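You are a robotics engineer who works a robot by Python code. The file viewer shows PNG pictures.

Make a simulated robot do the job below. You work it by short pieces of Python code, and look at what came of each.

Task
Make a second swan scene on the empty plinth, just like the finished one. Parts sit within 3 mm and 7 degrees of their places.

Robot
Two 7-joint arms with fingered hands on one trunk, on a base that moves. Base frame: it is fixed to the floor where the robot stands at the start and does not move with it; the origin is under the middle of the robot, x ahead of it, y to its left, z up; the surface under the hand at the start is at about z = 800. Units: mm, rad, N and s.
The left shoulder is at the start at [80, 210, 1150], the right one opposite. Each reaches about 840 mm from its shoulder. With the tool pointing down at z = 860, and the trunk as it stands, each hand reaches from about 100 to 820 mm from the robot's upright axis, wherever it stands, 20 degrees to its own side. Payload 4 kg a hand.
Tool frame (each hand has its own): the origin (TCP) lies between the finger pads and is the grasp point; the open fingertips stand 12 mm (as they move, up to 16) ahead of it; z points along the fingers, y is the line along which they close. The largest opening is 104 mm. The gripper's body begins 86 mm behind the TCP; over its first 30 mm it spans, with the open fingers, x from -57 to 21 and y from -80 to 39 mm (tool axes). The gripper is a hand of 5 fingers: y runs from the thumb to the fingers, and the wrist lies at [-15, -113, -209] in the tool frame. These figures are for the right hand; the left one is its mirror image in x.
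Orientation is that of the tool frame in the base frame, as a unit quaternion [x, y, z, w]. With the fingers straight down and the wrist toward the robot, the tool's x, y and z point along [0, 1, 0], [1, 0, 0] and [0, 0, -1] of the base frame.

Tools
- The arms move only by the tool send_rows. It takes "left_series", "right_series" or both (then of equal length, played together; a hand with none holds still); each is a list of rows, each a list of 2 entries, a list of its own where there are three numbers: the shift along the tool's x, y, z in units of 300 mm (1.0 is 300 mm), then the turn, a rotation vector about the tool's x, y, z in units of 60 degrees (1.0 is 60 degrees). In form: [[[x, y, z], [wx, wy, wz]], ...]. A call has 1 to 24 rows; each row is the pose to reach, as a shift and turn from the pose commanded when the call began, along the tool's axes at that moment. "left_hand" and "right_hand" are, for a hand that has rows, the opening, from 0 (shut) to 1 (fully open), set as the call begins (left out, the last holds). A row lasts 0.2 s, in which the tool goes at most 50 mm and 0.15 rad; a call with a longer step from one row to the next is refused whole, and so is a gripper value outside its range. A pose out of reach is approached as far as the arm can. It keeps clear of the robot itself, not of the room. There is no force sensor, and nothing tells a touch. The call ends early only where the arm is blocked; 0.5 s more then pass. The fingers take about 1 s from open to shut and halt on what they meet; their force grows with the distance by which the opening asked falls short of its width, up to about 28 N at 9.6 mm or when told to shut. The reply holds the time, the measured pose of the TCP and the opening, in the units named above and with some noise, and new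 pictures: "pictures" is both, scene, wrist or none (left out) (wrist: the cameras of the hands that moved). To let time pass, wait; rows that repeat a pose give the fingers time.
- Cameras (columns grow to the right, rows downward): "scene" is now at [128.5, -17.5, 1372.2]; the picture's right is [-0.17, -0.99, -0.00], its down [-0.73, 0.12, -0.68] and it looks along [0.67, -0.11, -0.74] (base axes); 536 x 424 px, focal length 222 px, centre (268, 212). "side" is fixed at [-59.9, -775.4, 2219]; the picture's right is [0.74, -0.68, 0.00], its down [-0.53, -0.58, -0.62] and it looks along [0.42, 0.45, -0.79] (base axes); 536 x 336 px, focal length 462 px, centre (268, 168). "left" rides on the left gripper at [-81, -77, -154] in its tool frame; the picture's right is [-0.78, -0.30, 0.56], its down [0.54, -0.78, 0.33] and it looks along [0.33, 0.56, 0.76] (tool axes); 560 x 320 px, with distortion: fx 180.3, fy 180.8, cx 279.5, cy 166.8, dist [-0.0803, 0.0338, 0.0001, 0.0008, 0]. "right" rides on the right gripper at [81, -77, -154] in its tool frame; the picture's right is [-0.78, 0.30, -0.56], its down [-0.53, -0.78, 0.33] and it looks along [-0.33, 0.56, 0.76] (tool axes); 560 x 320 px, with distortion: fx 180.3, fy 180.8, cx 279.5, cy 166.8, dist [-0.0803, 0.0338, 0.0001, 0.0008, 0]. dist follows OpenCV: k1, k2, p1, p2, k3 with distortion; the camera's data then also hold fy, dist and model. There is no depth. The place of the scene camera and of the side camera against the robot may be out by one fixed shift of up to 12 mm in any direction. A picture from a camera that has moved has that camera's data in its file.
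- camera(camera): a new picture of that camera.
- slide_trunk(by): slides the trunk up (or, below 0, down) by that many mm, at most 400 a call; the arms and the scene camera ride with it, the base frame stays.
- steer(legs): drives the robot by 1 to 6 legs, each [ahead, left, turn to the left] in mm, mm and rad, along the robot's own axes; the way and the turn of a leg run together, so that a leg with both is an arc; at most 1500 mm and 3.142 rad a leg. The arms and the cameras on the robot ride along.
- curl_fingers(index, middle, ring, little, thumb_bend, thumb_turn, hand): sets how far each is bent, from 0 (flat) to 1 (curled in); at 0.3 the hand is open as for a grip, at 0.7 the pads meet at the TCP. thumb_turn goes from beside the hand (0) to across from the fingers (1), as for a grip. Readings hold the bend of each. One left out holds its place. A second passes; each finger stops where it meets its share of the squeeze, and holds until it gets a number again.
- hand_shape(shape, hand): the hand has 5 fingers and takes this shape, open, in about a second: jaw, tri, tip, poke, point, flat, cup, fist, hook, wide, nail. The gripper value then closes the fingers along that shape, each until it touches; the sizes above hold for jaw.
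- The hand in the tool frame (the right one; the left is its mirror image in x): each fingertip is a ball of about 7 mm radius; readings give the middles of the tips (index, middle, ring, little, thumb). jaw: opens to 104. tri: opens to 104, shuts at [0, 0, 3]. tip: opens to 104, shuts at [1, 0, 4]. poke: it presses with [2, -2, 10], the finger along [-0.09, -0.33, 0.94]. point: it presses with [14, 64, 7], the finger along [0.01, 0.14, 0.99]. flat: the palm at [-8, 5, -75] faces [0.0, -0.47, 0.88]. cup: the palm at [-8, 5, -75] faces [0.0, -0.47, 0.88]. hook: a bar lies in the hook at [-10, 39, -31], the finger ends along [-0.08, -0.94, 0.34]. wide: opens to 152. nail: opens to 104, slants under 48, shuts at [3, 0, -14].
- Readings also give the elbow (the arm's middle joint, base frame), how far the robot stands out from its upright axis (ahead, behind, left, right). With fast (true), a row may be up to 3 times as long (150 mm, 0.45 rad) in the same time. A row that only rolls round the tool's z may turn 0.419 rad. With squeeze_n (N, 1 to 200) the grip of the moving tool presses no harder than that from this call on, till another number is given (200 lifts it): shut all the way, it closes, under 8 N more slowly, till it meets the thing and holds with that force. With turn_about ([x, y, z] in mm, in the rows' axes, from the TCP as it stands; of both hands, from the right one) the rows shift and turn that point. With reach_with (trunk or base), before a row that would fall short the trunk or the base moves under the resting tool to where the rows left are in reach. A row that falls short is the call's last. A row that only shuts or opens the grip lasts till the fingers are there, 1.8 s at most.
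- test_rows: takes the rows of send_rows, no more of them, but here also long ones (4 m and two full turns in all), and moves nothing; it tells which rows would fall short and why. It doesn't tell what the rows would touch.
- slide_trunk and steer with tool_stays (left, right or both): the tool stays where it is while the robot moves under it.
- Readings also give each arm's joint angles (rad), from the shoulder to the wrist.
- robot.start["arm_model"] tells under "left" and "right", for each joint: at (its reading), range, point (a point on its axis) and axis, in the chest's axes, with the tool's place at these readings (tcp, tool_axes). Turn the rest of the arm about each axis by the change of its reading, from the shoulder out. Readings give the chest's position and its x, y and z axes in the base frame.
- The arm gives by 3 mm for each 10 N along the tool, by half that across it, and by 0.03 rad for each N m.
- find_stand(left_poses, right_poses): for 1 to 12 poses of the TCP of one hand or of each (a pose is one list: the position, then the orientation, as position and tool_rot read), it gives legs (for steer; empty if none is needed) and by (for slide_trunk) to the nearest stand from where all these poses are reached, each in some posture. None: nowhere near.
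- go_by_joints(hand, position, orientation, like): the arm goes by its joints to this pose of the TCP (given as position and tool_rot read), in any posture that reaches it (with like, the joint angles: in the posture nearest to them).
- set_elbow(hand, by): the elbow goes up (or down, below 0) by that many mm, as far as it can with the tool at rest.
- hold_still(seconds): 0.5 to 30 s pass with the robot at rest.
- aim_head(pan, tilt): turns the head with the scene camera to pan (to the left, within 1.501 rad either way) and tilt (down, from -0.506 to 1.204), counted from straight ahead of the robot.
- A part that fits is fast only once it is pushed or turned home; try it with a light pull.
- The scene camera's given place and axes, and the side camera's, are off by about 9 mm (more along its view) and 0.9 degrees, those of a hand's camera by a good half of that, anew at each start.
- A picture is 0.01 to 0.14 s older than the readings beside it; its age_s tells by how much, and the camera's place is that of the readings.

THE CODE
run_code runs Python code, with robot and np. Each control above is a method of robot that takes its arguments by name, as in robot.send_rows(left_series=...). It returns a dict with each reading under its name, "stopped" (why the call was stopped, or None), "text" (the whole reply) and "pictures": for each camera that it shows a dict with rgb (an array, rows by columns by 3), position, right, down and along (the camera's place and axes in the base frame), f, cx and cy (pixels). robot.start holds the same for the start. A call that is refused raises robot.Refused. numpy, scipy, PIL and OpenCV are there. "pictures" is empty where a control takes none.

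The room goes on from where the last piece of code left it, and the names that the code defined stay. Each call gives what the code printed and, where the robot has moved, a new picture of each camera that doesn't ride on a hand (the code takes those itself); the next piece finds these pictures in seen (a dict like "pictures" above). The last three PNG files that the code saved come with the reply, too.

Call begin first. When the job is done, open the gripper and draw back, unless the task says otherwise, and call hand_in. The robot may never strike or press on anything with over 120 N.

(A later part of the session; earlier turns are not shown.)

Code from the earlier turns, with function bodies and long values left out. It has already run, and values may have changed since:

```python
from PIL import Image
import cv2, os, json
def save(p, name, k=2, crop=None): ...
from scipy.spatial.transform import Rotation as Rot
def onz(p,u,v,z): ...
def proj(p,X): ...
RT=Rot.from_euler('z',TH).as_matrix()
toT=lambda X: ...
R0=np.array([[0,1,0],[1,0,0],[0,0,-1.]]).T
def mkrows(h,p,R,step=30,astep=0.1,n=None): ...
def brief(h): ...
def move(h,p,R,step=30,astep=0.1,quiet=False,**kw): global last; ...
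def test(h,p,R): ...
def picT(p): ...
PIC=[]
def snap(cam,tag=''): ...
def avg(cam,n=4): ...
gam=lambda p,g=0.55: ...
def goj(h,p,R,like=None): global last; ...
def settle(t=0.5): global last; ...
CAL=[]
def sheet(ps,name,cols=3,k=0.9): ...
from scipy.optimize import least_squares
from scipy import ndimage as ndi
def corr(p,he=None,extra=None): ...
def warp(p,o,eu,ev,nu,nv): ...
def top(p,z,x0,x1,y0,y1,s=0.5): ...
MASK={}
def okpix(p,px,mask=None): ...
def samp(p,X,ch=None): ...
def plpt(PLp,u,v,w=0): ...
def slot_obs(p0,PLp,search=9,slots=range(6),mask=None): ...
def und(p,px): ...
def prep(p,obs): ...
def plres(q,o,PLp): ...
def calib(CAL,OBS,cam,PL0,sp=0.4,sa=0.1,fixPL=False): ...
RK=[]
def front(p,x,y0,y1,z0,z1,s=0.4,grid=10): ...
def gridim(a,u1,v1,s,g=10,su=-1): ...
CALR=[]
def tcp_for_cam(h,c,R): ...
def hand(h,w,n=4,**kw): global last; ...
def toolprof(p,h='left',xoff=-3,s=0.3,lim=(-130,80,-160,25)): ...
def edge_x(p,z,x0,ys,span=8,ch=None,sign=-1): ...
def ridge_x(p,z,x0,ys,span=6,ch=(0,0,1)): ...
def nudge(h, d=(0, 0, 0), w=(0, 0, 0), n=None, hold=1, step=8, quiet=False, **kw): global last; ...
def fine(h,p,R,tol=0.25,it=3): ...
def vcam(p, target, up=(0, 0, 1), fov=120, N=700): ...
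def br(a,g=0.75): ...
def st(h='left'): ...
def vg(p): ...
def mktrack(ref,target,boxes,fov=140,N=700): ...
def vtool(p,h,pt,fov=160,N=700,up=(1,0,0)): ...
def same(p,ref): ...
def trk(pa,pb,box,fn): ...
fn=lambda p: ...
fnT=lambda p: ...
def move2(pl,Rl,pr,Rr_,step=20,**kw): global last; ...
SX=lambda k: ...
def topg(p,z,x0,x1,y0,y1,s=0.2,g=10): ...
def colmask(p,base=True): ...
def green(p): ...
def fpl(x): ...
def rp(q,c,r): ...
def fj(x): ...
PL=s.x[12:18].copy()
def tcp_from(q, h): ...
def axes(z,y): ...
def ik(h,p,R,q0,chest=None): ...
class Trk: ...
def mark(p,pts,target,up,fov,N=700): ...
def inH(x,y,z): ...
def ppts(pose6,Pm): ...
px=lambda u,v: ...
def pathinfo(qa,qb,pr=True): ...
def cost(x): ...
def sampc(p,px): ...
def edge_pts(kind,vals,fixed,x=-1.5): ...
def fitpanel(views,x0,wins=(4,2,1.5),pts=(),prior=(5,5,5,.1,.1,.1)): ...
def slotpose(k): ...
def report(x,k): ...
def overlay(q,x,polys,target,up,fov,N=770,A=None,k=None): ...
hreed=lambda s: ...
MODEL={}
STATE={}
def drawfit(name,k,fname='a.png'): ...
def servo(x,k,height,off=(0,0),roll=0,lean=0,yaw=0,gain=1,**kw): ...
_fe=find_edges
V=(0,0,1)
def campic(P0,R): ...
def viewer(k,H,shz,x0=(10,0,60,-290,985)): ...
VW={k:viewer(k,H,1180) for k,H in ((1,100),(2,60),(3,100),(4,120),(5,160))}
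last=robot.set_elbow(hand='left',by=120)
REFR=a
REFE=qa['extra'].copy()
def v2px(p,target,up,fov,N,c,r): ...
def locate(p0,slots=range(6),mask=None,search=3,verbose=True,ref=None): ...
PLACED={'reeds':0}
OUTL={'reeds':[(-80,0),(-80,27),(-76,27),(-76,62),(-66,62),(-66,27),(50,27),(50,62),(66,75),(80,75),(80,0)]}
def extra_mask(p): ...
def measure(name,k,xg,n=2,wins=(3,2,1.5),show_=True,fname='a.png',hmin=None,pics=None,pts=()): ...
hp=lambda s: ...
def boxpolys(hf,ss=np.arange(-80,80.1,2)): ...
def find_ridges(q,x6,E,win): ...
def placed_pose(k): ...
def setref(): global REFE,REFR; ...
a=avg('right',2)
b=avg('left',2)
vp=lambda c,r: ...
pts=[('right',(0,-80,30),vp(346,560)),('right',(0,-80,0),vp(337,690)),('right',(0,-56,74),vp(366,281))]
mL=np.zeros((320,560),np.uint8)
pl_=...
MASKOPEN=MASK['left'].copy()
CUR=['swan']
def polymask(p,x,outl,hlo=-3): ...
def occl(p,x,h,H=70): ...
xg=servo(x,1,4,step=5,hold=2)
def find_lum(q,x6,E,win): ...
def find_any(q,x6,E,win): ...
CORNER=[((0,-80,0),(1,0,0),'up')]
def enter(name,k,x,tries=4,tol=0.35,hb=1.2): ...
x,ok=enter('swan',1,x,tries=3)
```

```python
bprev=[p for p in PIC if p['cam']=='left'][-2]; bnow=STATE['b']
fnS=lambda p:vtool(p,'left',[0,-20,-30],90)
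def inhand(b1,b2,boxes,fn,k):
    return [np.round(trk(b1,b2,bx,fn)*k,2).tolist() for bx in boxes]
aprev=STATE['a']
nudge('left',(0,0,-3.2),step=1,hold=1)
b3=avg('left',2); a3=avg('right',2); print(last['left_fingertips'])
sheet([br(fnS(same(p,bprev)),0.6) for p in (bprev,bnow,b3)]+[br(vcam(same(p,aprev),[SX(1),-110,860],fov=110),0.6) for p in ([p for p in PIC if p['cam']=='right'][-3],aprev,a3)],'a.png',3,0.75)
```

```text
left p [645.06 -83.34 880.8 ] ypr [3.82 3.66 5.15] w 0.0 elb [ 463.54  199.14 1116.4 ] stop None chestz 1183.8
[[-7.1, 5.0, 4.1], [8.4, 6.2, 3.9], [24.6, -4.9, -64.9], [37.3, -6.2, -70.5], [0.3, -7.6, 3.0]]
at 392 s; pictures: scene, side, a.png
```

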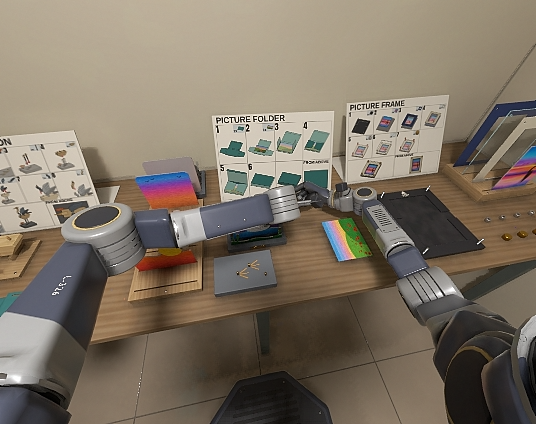

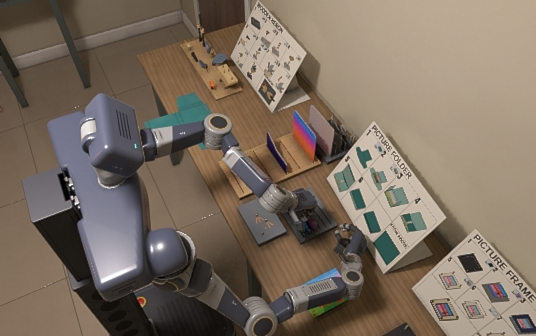

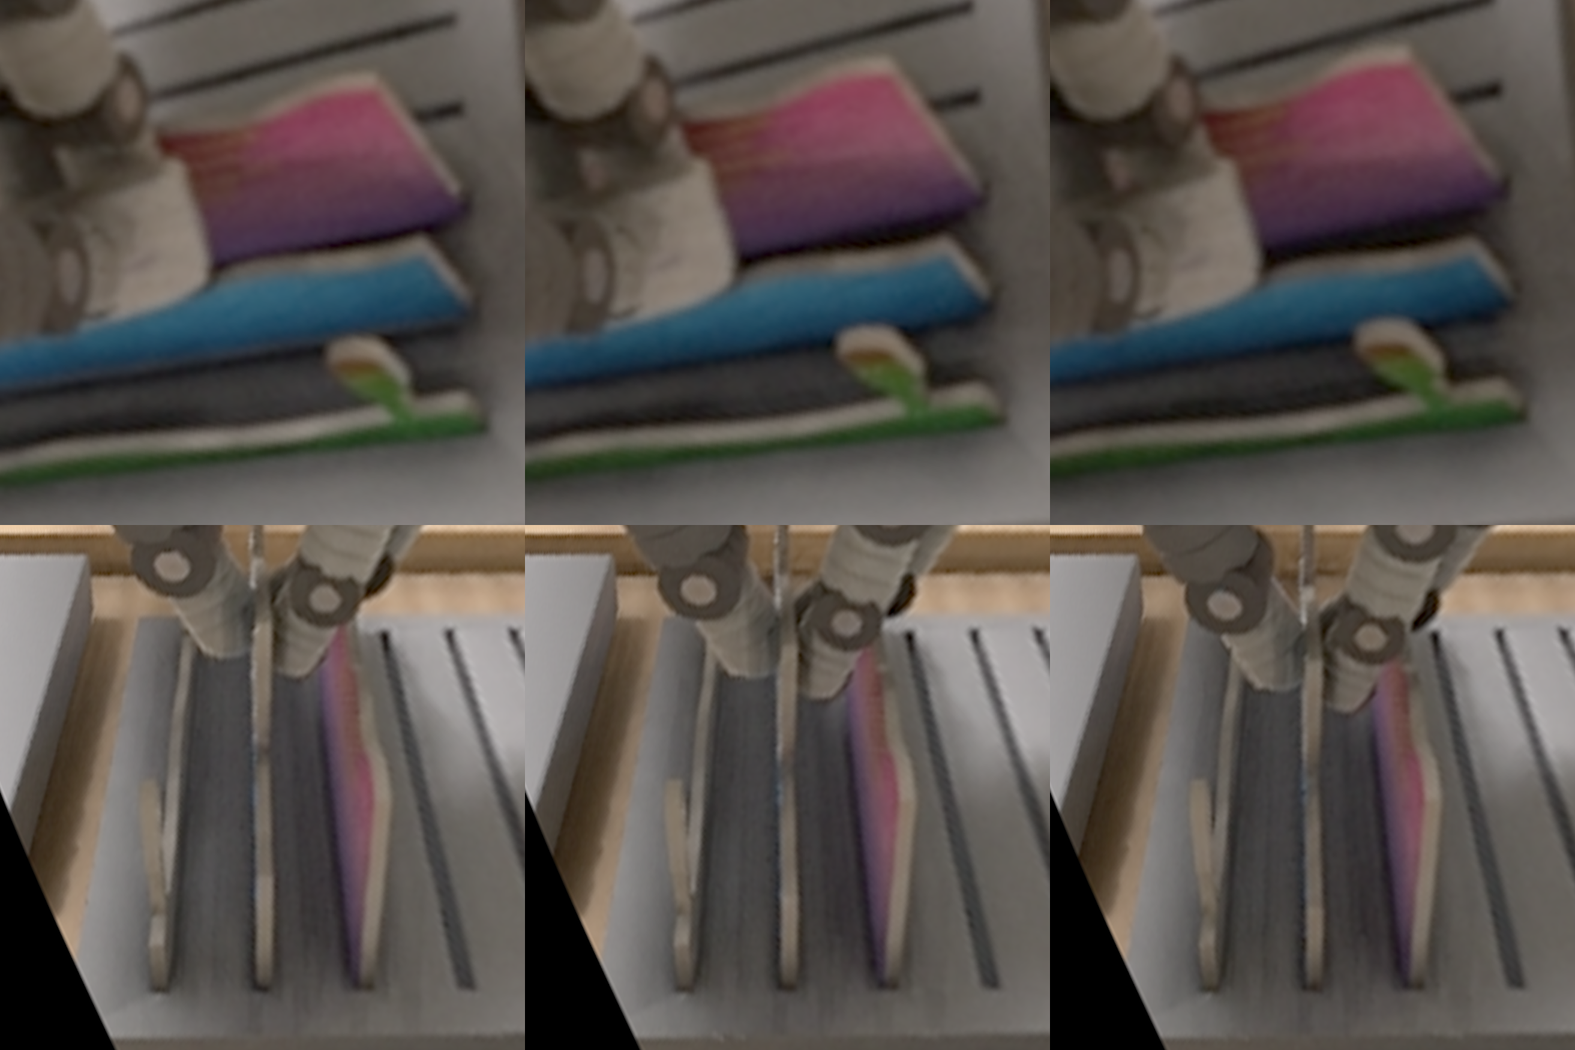

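```python
hand('left',9.5,4)
a4=avg('right',2)
nudge('left',(0,0,25),step=6)
a5=avg('right',2); b5=avg('left',2)
qa=locate(a5,mask=occl(a5,placed_pose(1),'left')|extra_mask(a5),slots=[3,4,5],ref=(REFR,REFE))
sheet([br(vcam(same(a4,aprev),[SX(1),-110,860],fov=130,N=770),0.6),overlay(qa,placed_pose(1),MODEL['swan']['polys'],[SX(1),-70,866],(0,0,1),180,k=1)],'a.png',2,1)
```

```text
left width 9.5 tips [[-7.5, 12.1, 3.8], [8.3, 11.9, 4.9], [25.0, -6.1, -54.6], [37.1, -8.2, -61.9], [0.0, -11.9, 2.6]] [0.67, 0.66, 0.95, 0.96, 0.67, 1.0]
  left p [644.66 -84.58 905.2 ] ypr [3.82 3.66 5.15] w 9.5 elb [ 468.99  199.23 1128.  ] stop None chestz 1180.1
  locate right n 54 5 med 0.07 [-0.7  -0.31 -0.1   0.01  0.02 -0.17]
at 395 s; pictures: scene, side, a.png
```

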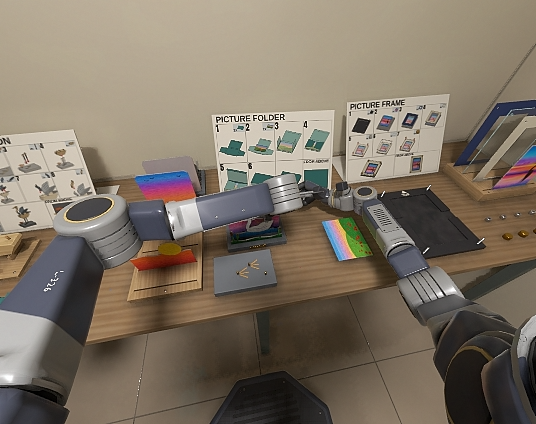

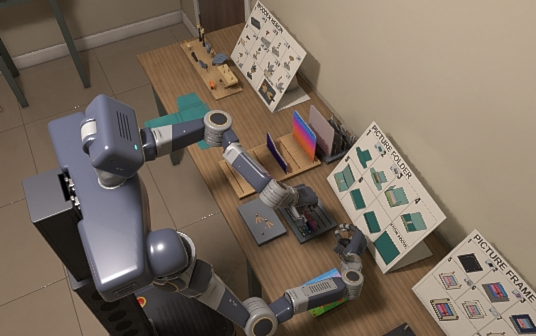

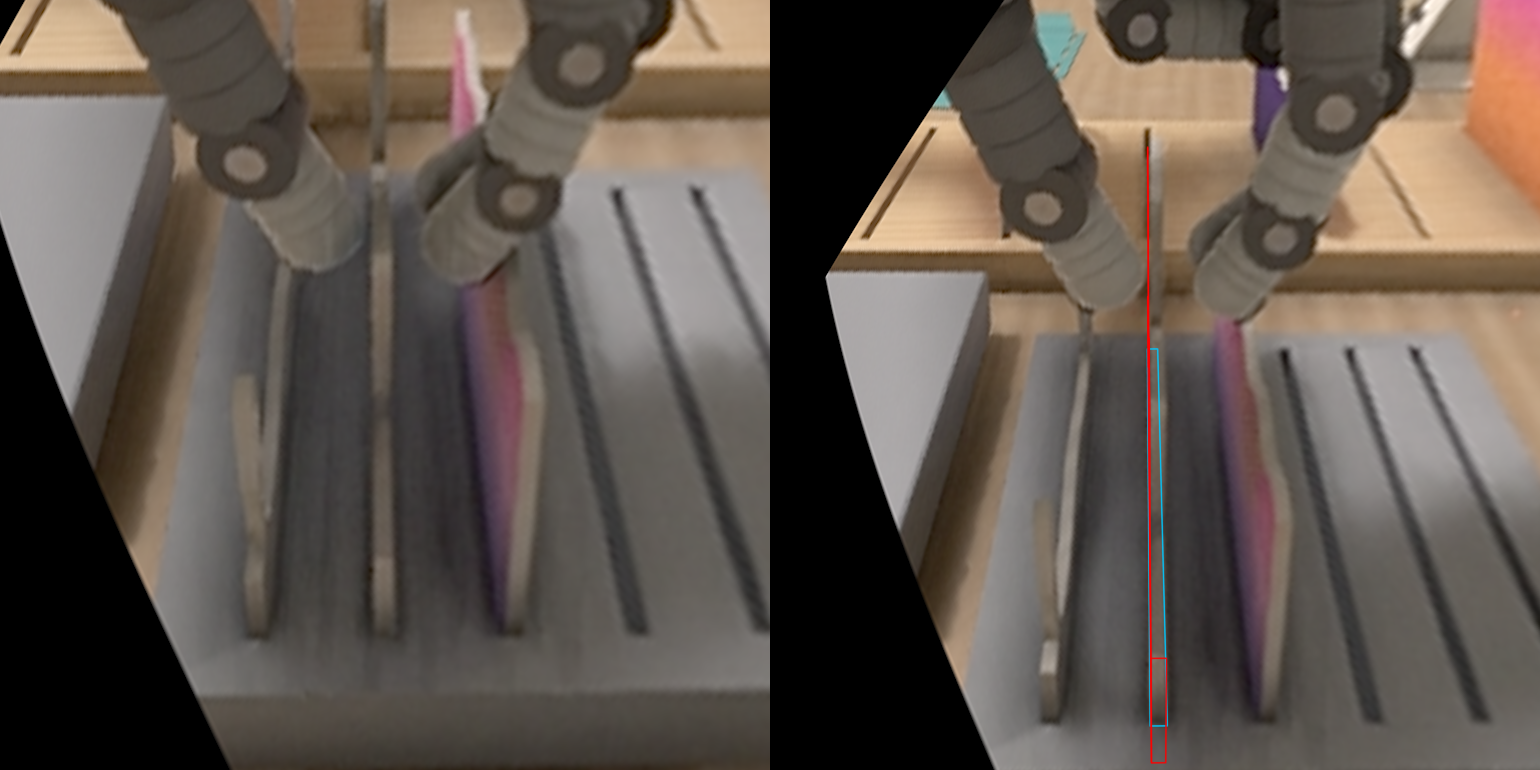

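```python
PLACED['swan']=1
nudge('left',(0,0,75),step=25,hold=0)
PX=np.r_[PL[:3],0,0,np.radians(PL[3])]
HU,HV,PH=74.,92.,20.
def pl_edges(q):
    c=Rot.from_rotvec(PX[3:]).inv().apply(q['position']-PX[:3]); E=[]
    z=lambda out:-PH if out else 0
    E+=[((u,-HV,z(c[1]<-HV)),(1,0,0),(0,1,0)) for u in np.arange(-68,69,5.)]
    E+=[((u,HV,z(c[1]>HV)),(1,0,0),(0,-1,0)) for u in np.arange(-68,69,8.)]
    E+=[((HU,v,z(c[0]>HU)),(0,1,0),(-1,0,0)) for v in np.arange(-86,87,6.)]
    E+=[((-HU,v,z(c[0]<-HU)),(0,1,0),(1,0,0)) for v in np.arange(-86,87,8.) if abs(v)>30]
    return E
def pl_edge_obs(q,mask,win=2.5):
    E=pl_edges(q); X=ppts(PX,np.array([e[0] for e in E],float)); px=proj(q,X); d=X-q['position']
    ok=okpix(q,px,ndi.binary_dilation(mask,iterations=2))&((d@q['along'])/np.linalg.norm(d,axis=1)>0.45)
    E=[e for e,o in zip(E,ok) if o]; qq=dict(q); qq['facech']=np.array([-1,-1,0.])
    return _fe(qq,PX,E,win) if E else []
for p in [CAL[0],CAL[3],CAL[4],CAL[7],CAL[9],CALR[0],CALR[1],CALR[4],CALR[6]]:
    q=locate(p,mask=MASKOPEN if p['cam']=='left' else MASKOPEN[:,::-1],verbose=False); R_=pl_edge_obs(q,MASKOPEN if p['cam']=='left' else MASKOPEN[:,::-1]); out={}
    for Pm,n,uv in R_:
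        X=onz(q,*uv,PL[2]+Pm[2]); loc=Rot.from_rotvec(PX[3:]).inv().apply(X-PX[:3])
        key=('v' if abs(Pm[1])==HV else 'u')+('+' if (Pm[1] if abs(Pm[1])==HV else Pm[0])>0 else '-')+('b' if Pm[2]<0 else '')
        out.setdefault(key,[]).append(loc[1] if key[0]=='v' else loc[0])
    print(p['cam'],{k_:round(float(np.median(v_)),2) for k_,v_ in out.items()})
sheet([front(corr(RK[i]),699.2,120,310,805,920,0.25) for i in (1,2)],'a.png',2,1)
```

```text
left p [644.27 -84.27 979.4 ] ypr [3.89 3.67 5.16] w 9.5 elb [ 474.26  201.23 1169.6 ] stop None chestz 1179.4
left {'v-': -92.98, 'v+': 92.38, 'u+': 74.82, 'u-b': -73.87}
left {'v-': -92.81, 'v+': 92.58, 'u+': 74.99, 'u-': -74.08}
left {'v-': -93.26, 'v+': 92.6, 'u+': 74.61, 'u-': -74.1}
left {'v-': -92.77, 'v+': 92.26, 'u+': 74.74, 'u-b': -73.54}
left {'v-': -93.6, 'v+': 92.38, 'u+': 74.8, 'u-b': -73.63}
right {'v-': -92.77, 'v+': 92.3, 'u+': 74.68, 'u-b': -73.72}
right {'v-': -92.58, 'v+': 92.43, 'u+': 74.63, 'u-': -73.91}
right {'v-': -92.79, 'v+': 92.39, 'u+': 74.65, 'u-b': -73.57}
right {'v-': -93.1, 'v+': 92.32, 'u+': 74.73, 'u-b': -73.54}
at 396 s; pictures: scene, side, a.png
```

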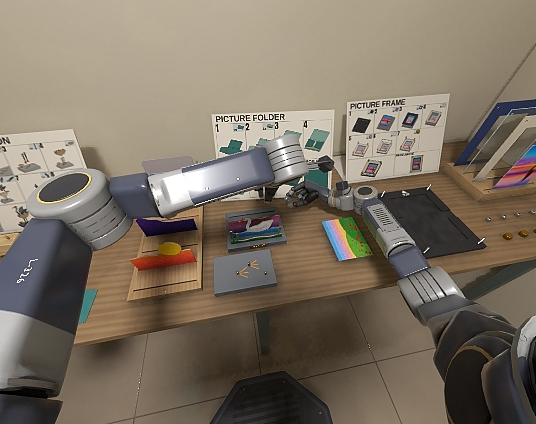

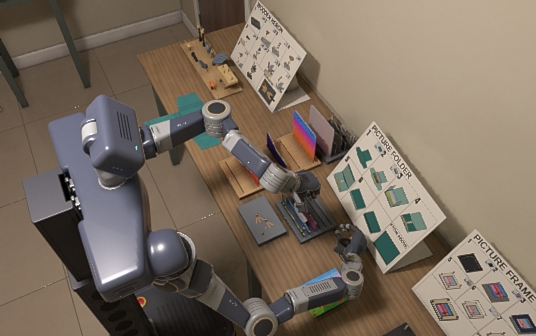

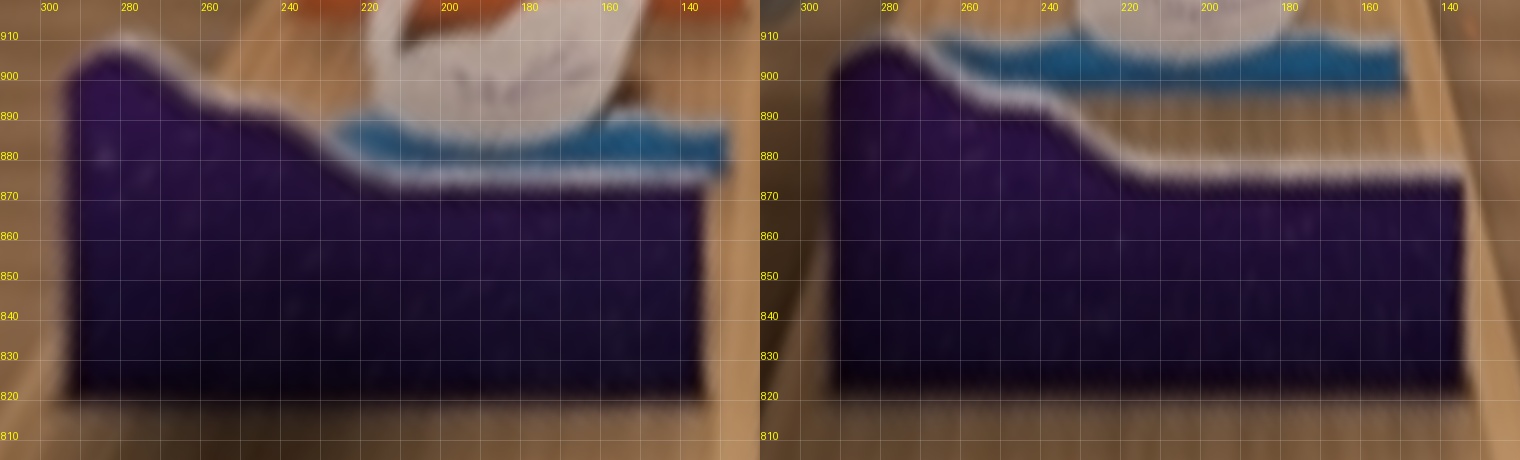

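```python
def pl_edges(q):
    c=Rot.from_rotvec(PX[3:]).inv().apply(q['position']-PX[:3]); E=[]
    z=lambda out:-PH if out else 0
    E+=[((u,-92.8,z(c[1]<-92)),(1,0,0),(0,1,0)) for u in np.arange(-68,69,5.)]
    E+=[((u,92.4,z(c[1]>92)),(1,0,0),(0,-1,0)) for u in np.arange(-68,69,8.)]
    E+=[((74.7,v,z(c[0]>74)),(0,1,0),(-1,0,0)) for v in np.arange(-86,87,6.)]
    E+=[((-73.9,v,z(c[0]<-74)),(0,1,0),(1,0,0)) for v in np.arange(-86,87,8.) if abs(v)>30]
    return E
def locate(p0,slots=range(6),mask=None,search=3,verbose=True,ref=None):
    e0=np.zeros(6); sg=np.array([1.3,1.3,1.3,.2,.2,.2])
    if ref is not None:
        p0=same(p0,ref[0]); e0=ref[1]; sg=np.array([.7,.7,1.0,.08,.08,.08])
    mask=MASK[p0['cam']] if mask is None else mask
    e=e0.copy()
    for it in range(2):
        pp=corr(p0,None,e); Eo=pl_edge_obs(pp,mask,2.5 if it==0 else 1.5); pp['cam']='zero'
        obs=slot_obs(pp,PL,search if it==0 else 2,slots,mask) if len(slots) else []
        o=prep(p0,obs) if obs else None
        if Eo: X=ppts(PX,np.array([r[0] for r in Eo])); N=np.array([r[1] for r in Eo]); O=np.array([r[2] for r in Eo])
        def f(e):
            q=corr(p0,None,e); r=[(e-e0)/sg]
            if o: r.append(plres(q,o,PL)/np.where(o['isu'],0.35,0.25))
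            if Eo: r.append(((proj(q,X)-O)*N).sum(1)/0.4)
            return np.concatenate(r)
        e=least_squares(f,e,loss='cauchy',f_scale=1.5).x
    q=corr(p0,None,e)
    if verbose: print('  locate',p0['cam'],'slots',(o['isu'].sum(),(~o['isu']).sum(),'%.2f'%np.median(np.abs(plres(q,o,PL)))) if o else 0,'edges',len(Eo),'%.2f'%np.median(np.abs(((proj(q,X)-O)*N).sum(1))) if Eo else '',e-e0)
    q['extra']=e
    return q
hpu=lambda s:np.interp(s,[-80,-2,6.5,16.5,26.5,41.5,51.5,66,80],[70,70,72.5,81,88,89.5,96,104,97])
OUTL['purple']=[(-80,0),(-80,70),(0,70),(26,88),(42,90),(66,104),(80,97),(80,0)]
MODEL['purple']=dict(H=104,fov=185,zc=870,left=edge_pts('bottom',np.arange(-77,30,4),0)+edge_pts('right',np.arange(8,68,4),-80)+edge_pts('top',np.arange(-76,-2,3),hpu),
   right=[((0,-80,h),V,1) for h in np.arange(4,68,4)]+[((0,s_,70),(0,1,0),1) for s_ in np.arange(-76,-5,5)]+[((0,s_,hpu(s_)),(0,1,0.5),0) for s_ in np.arange(54,67,2)]+CORNER*2,polys=boxpolys(hpu))
move('left',[680,200,1010],R0,step=35)
p_,R_=VW[3]; move('right',p_,R_,step=12); q=setref()
if abs(q['position'][0]-SX(3))>1.5: nudge('right',(SX(3)-q['position'][0],0,0)); q=setref()
hand('left',16,3)
move('left',[701.5,246.5,940],R0,step=20)
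T=Trk('left'); T.to([701.5,246.5,905],2); T.to([701.5,246.5,884.5],3)
b=avg('left',2); a=avg('right',2)
sheet([br(vtool(b,'left',[0,-30,-20],190)),br(vcam(a,[701,230,890],fov=200))],'a.png',2,1.1)
```

```text
left p [ 679.24  199.39 1010.2 ] ypr [0.16 0.32 0.04] w 9.5 elb [ 367.29  434.01 1152.5 ] stop None chestz 1182.9
  right p [ 780.32 -182.77  855.8 ] ypr [20.71 17.23 56.24] w 7.4 elb [ 379.54 -334.64 1009.8 ] stop None chestz 1182.9
  locate right slots (np.int64(69), np.int64(6), '0.23') edges 59 0.31 [ 0.6   2.73  0.26 -0.31  0.29 -0.1 ]
  viewer at [ 690.49 -276.13  991.56]
  right p [ 776.17 -182.31  856.6 ] ypr [20.5  17.2  56.18] w 7.4 elb [ 373.77 -336.67 1002.7 ] stop None chestz 1182.9
  locate right slots (np.int64(69), np.int64(6), '0.21') edges 60 0.37 [ 1.72  3.47  0.47 -0.38  0.59 -0.12]
  viewer at [ 688.01 -273.87  993.05]
  left width 16.5 tips [[-7.4, 15.2, 3.9], [8.4, 15.3, 4.6], [24.5, -6.5, -55.3], [36.1, -7.9, -61.7], [-0.3, -16.3, 2.9]] [0.64, 0.64, 0.95, 0.96, 0.64, 1.0]
  left p [702.73 246.59 940.5 ] ypr [ 0.16 -0.09  0.07] w 16.5 elb [ 348.72  439.78 1112.5 ] stop None chestz 1185.6
  est [701.41 246.71 905.37] read [701.24 247.13 906.1    0.16  -0.09   0.07]
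  est [701.3  246.34 884.6 ] read [700.31 245.55 885.1    0.16  -0.09   0.07]
at 407 s; pictures: scene, side, a.png
```

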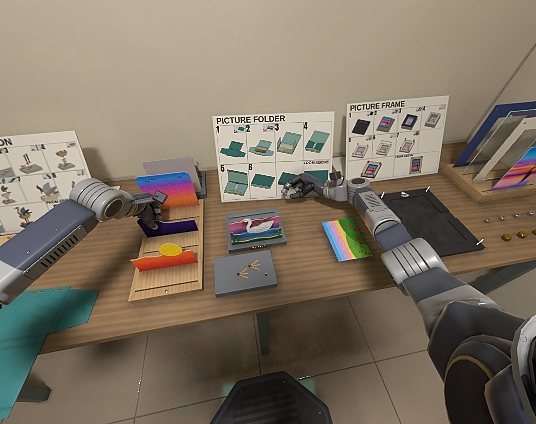

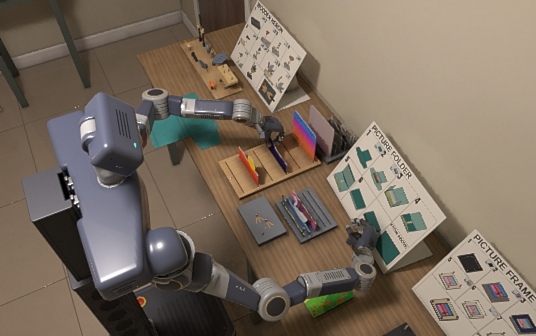

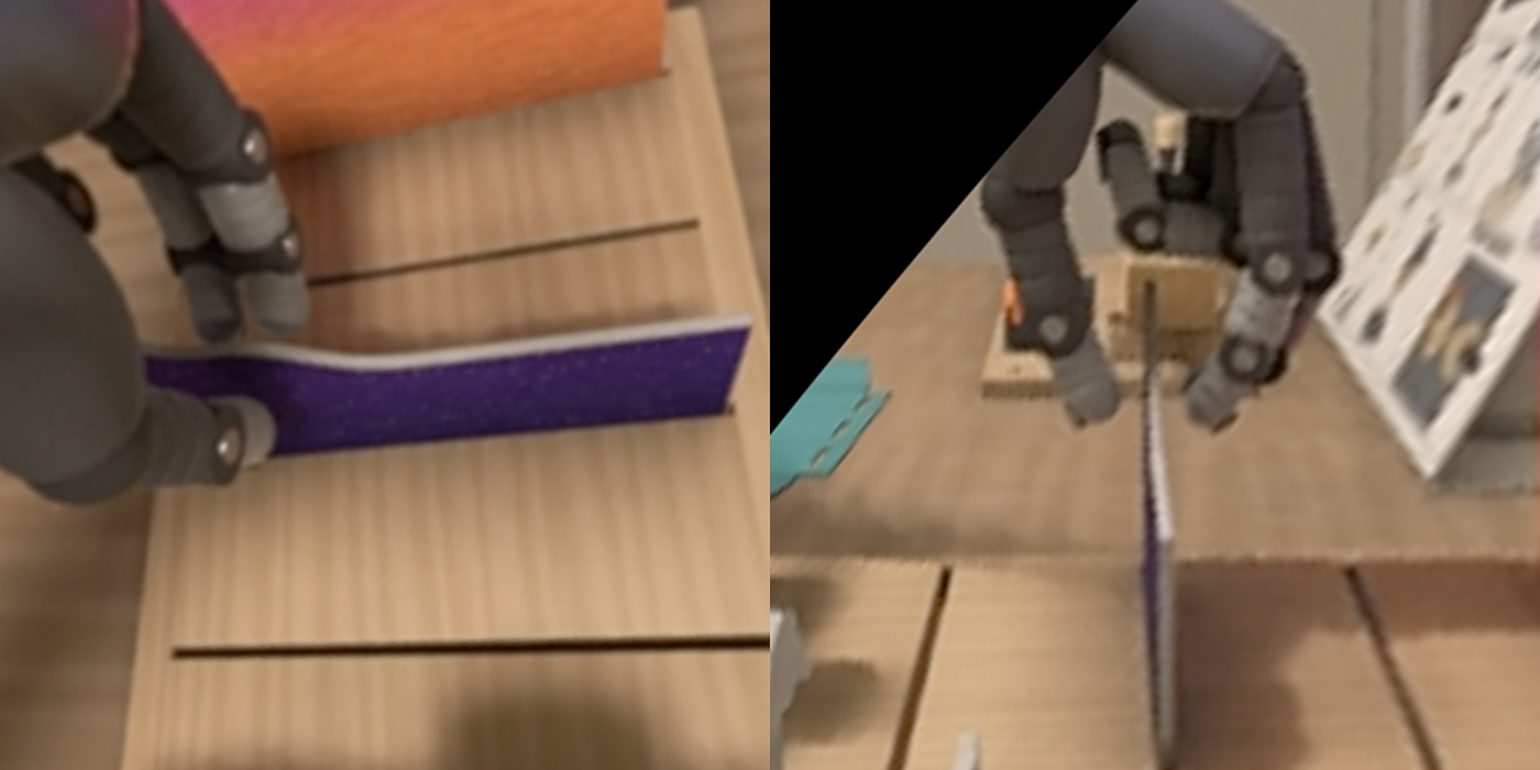

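```python
def resid_groups(q,mask):
    out={}
    for Pm,n,uv in pl_edge_obs(q,mask,2.5):
        key=('v' if abs(Pm[1])>90 else 'u')+('+' if (Pm[1] if abs(Pm[1])>90 else Pm[0])>0 else '-')+('b' if Pm[2]<0 else '')
        out.setdefault(key,[]).append(float((uv-proj(q,ppts(PX,Pm))[0])@n))
    for k_,v_ in out.items(): print(k_,np.array(v_))
mk=extra_mask(REFR)|MASK['right']; q=corr(REFR,None,REFE); resid_groups(q,mk)
pp=dict(q); pp['cam']='zero'; obs=slot_obs(pp,PL,3,[3,4,5],mk); o=prep(REFR,obs); r=plres(q,o,PL)
for k_ in (3,4,5): print(k_,r[o['isu']&(o['k']==k_)])
print(r[~o['isu']],o['k'][~o['isu']])
save(topg(q,PL[2],590,770,-175,60,0.2),'a.png',1)
```

```text
v-b [-1.68 -1.74 -1.9  -1.68 -1.75 -1.75 -1.89 -1.89 -1.68 -1.9  -1.9  -1.88 -1.91 -1.75 -1.91 -1.71]
v+ [-0.12 -0.26 -0.28 -0.12  0.05  0.09 -0.16  0.18  0.11  0.12]
u+ [-0.44 -0.41 -0.58 -0.61 -0.58 -0.42 -0.61 -0.58 -0.4  -0.39 -0.41 -0.4  -0.61 -0.59 -0.78 -0.58 -0.54 -0.41 -0.39 -0.55 -0.6  -0.62 -0.38  0.1   0.38  0.53
  0.54  0.49  0.34]
u- [-0.05  0.15  0.12  0.1   0.15]
3 [0.06 0.05 0.13 0.12 0.12 0.13 0.1  0.11 0.22 0.25 0.19 0.19 0.21 0.29 0.28 0.32 0.28 0.3  0.33 0.38 0.38 0.37 0.27]
4 [-0.31 -0.25 -0.24 -0.27 -0.26 -0.21 -0.18 -0.22 -0.24 -0.17 -0.13 -0.09 -0.15 -0.13 -0.12 -0.07 -0.07 -0.05 -0.14 -0.15 -0.08 -0.04 -0.03]
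5 [-0.23 -0.27 -0.31 -0.29 -0.27 -0.19 -0.22 -0.23 -0.33 -0.2  -0.26 -0.17 -0.19 -0.14 -0.27 -0.24 -0.16 -0.19 -0.15 -0.15 -0.13 -0.14 -0.29]
[ 2.54  0.56  2.38  0.35  1.85 -0.09] [-1  1 -1  1 -1  1]
at 407 s; pictures: a.png
```

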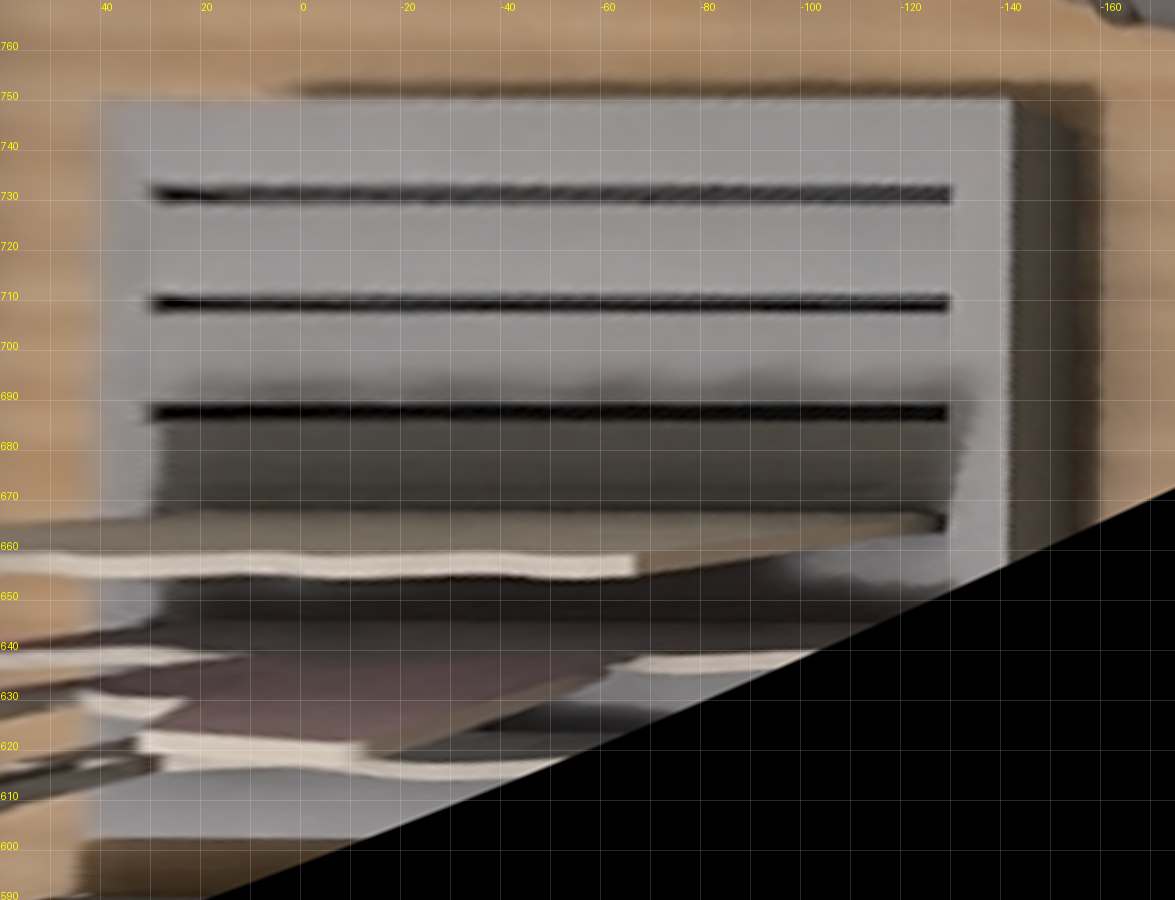

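```python
def pl_edges(q):
    c=Rot.from_rotvec(PX[3:]).inv().apply(q['position']-PX[:3]); E=[]
    if not c[1]<-92: E+=[((u,-92.8,0),(1,0,0),(0,1,0)) for u in np.arange(-68,69,5.)]
    if not c[1]>92: E+=[((u,92.4,0),(1,0,0),(0,-1,0)) for u in np.arange(-68,69,8.)]
    if not c[0]>74: E+=[((74.7,v,0),(0,1,0),(-1,0,0)) for v in np.arange(-86,87,6.)]
    if not c[0]<-74: E+=[((-73.9,v,0),(0,1,0),(1,0,0)) for v in np.arange(-86,87,8.) if abs(v)>30]
    return E
CUR[0]='purple'
q=setref(); print(SX(3))
im=overlay(q,placed_pose(3),[],(SX(3),-100,822),(0,0,1),200,k=3)
Image.fromarray(im).save('a.png')
```

```text
locate right slots (np.int64(69), np.int64(6), '0.17') edges 44 0.35 [ 0.48  0.15 -1.31  0.09  0.14 -0.06]
  viewer at [ 686.91 -276.94  991.08]
687.3124017841975
at 407 s; pictures: a.png
```

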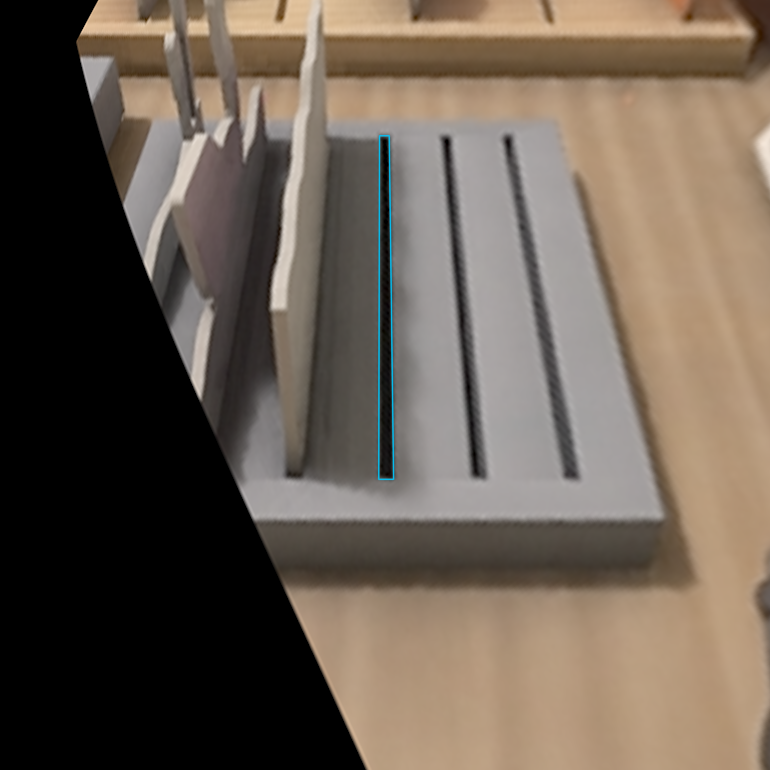

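```python
print(st('left'))
hand('left',0,6,squeeze_n=8)
nudge('left',(0,0,12),step=3,hold=0); nudge('left',(0,0,16),step=4)
b=avg('left',2); a=snap('right')
sheet([br(vtool(b,'left',(0,-33,-40),fov=220,N=700)),br(vcam(a,(700,213,880),fov=260,N=700))],'a.png',2,1)
```

```text
[700.31 245.55 885.1    0.16  -0.09   0.07]
  left width 0.0 tips [[-8.9, 6.8, 4.0], [7.4, 7.2, 3.7], [25.4, -6.1, -62.5], [36.0, -7.1, -67.9], [0.4, -6.6, 3.0]] [0.7, 0.7, 1.0, 1.0, 0.7, 1.0]
  left p [700.7  245.65 896.9 ] ypr [ 0.16 -0.09  0.07] w 0.0 elb [ 342.31  437.79 1090.2 ] stop None chestz 1185.1
  left p [701.11 245.65 913.  ] ypr [ 0.16 -0.09  0.07] w 0.0 elb [ 342.83  436.59 1099.5 ] stop None chestz 1185.1
at 412 s; pictures: scene, side, a.png
```

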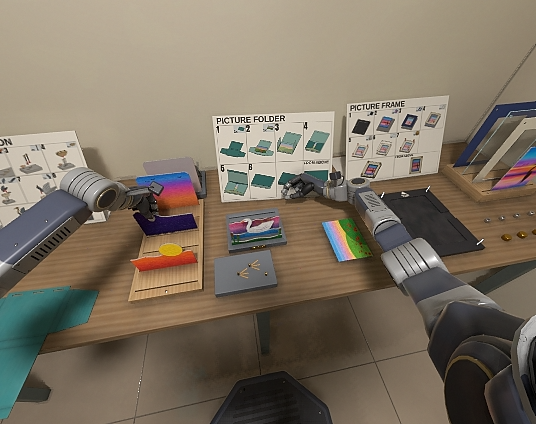

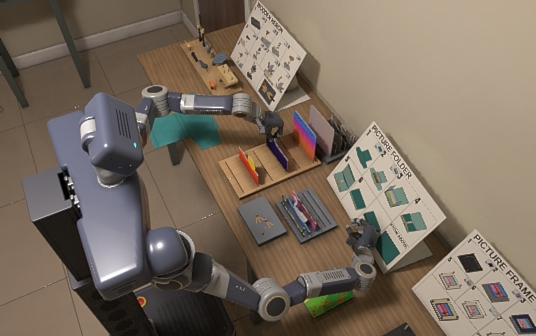

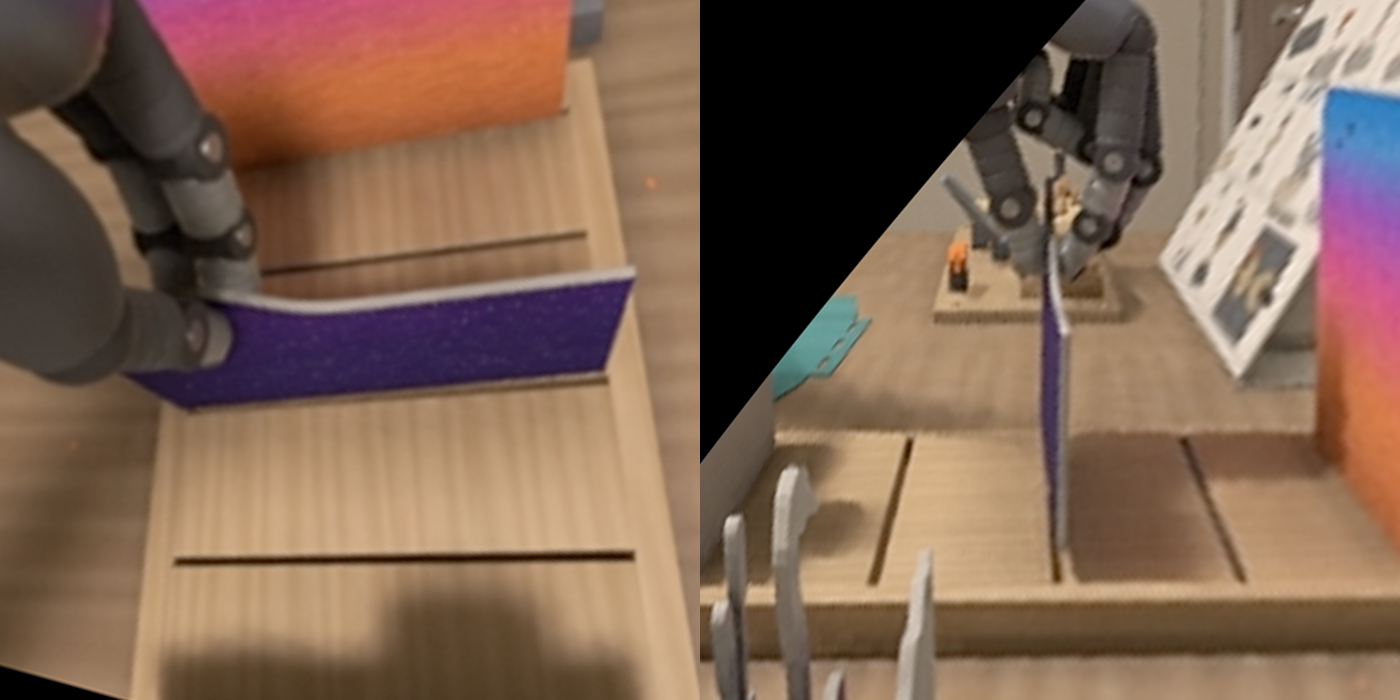

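```python
nudge('left',(0,0,36),step=12,hold=0)
move('left',np.array([689.5,-18.4,950]),R0,step=22)
move('left',np.array([SX(3),-18.4,925]),R0,step=10)
a=avg('right',2); b=avg('left',2)
tg=(SX(3),-131,860)
xg=np.r_[SX(3),-51.4,925-81,0,0,0]
qa=corr(a,None,REFE); qb=corr(b)
sheet([br(vcam(a,tg,fov=140,N=700)),br(vcam(b,(SX(3),-90,870),up=(1,0,0),fov=170,N=700))],'a.png',2,1)
```

```text
left p [700.84 246.31 948.2 ] ypr [ 0.16 -0.09  0.07] w 0.0 elb [ 349.96  443.32 1113.5 ] stop None chestz 1182.4
  left p [688.04 -18.2  950.4 ] ypr [-0.25 -0.04  0.32] w 0.0 elb [ 460.91  276.93 1135.6 ] stop None chestz 1183.7
  left p [687.84 -19.8  924.3 ] ypr [ 0.07 -0.3  -0.2 ] w 0.0 elb [ 457.15  275.52 1116.  ] stop None chestz 1183.7
at 418 s; pictures: scene, side, a.png
```

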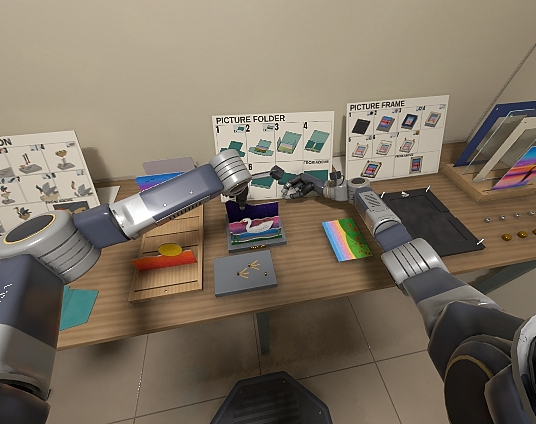

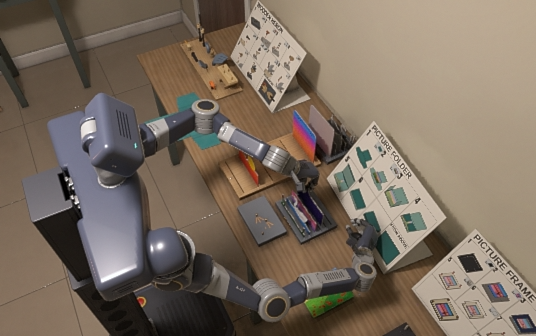

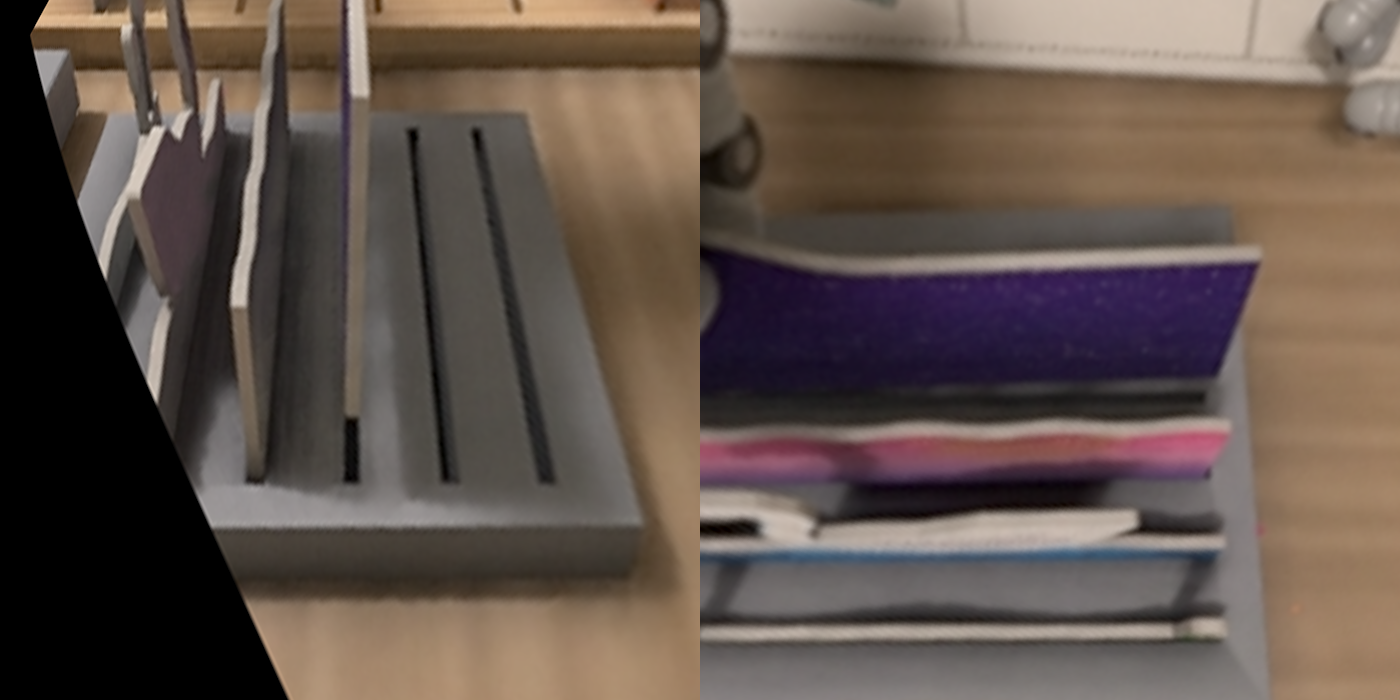

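```python
pts=[('right',(0,-80,0),v2px(a,tg,(0,0,1),140,700,352,418)),('right',(0,-80,70),v2px(a,tg,(0,0,1),140,700,360,97)),
     ('left',(-1.5,-80,0),v2px(b,(SX(3),-90,870),(1,0,0),170,700,1218-700,376)),('left',(-1.5,-80,70),v2px(b,(SX(3),-90,870),(1,0,0),170,700,1260-700,261))]
x=measure('purple',3,xg,pics=(b,a),wins=(4,3,2,1.5),pts=pts)
```

```text
locate right slots (np.int64(46), np.int64(4), '0.15') edges 40 0.10 [ 0.31 -0.72  0.14 -0.01 -0.01  0.04]
  locate left slots 0 edges 58 0.08 [-1.23  1.32  0.58 -0.02  0.01 -0.01]
  n [67, 44] med px [0.08, 0.09] sd [0.09 0.16 0.19] [0.19 0.06 0.04]
  vs slot: left end [-0.74 78.75 20.15] mid [-0.13 -1.23 21.62] right end [  0.47 -81.22  23.1 ] | roll,lean,yaw [-1.06  1.1   0.42]
at 418 s; pictures: a.png
```

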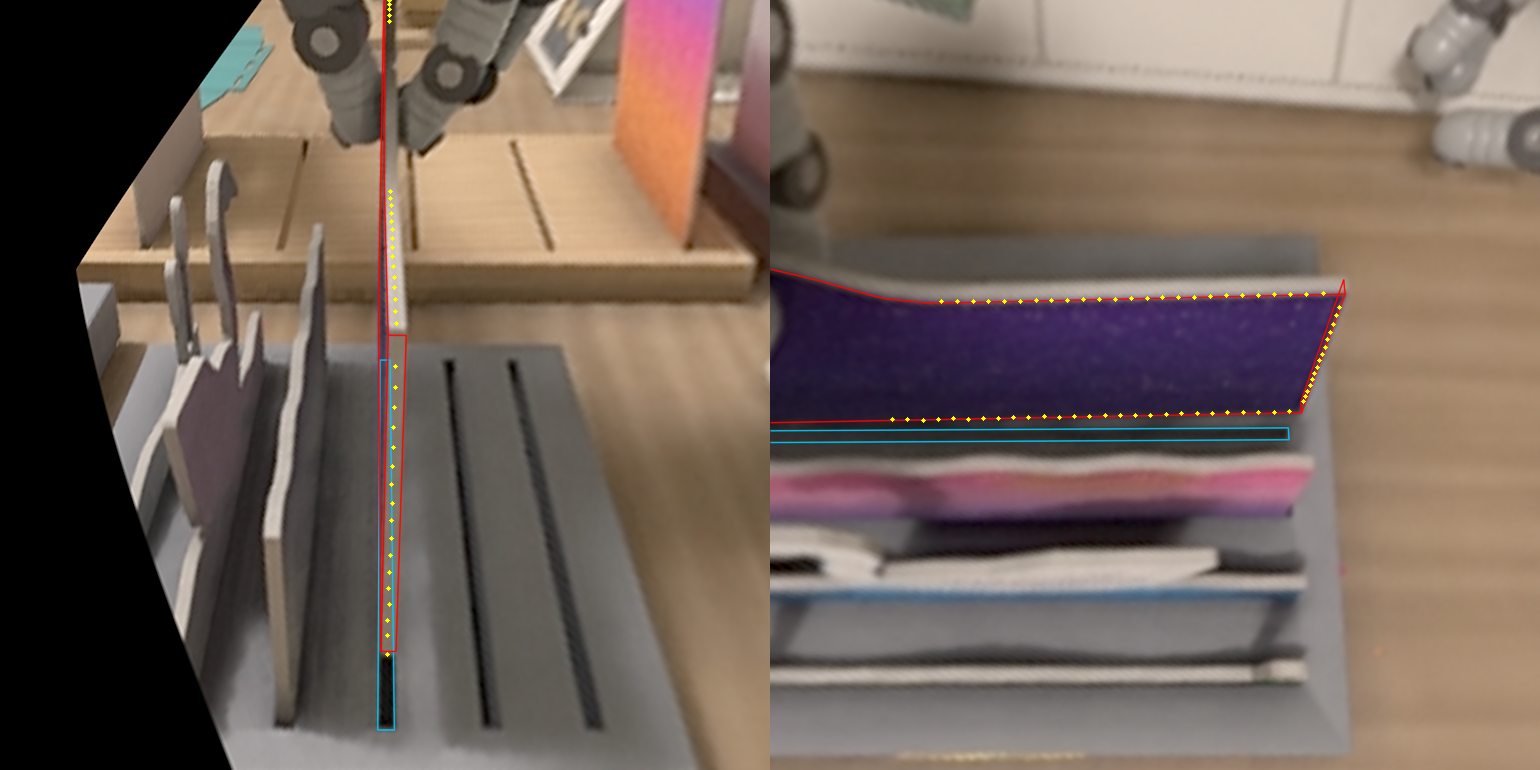

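```python
xg=servo(x,3,4,step=5,hold=2); x=measure('purple',3,xg)
```

```text
move [ -1.18  -0.26 -17.03] [ 1.06 -1.1  -0.42]
  left p [686.05 -20.48 908.5 ] ypr [-0.41  0.88  0.77] w 0.0 elb [ 456.73  276.34 1114.4 ] stop None chestz 1183.7
  locate right slots (np.int64(46), np.int64(4), '0.08') edges 40 0.09 [ 0.44 -0.71  0.14 -0.01 -0.01  0.06]
  locate left slots 0 edges 59 0.09 [-0.56  0.31 -0.27 -0.09  0.   -0.01]
  n [67, 44] med px [0.11, 0.06] sd [0.12 0.15 0.19] [0.2  0.08 0.05]
  vs slot: left end [-1.98 80.21  4.68] mid [-0.29  0.22  4.54] right end [  1.4  -79.76   4.4 ] | roll,lean,yaw [0.1  0.68 1.21]
at 419 s; pictures: scene, side, a.png
```

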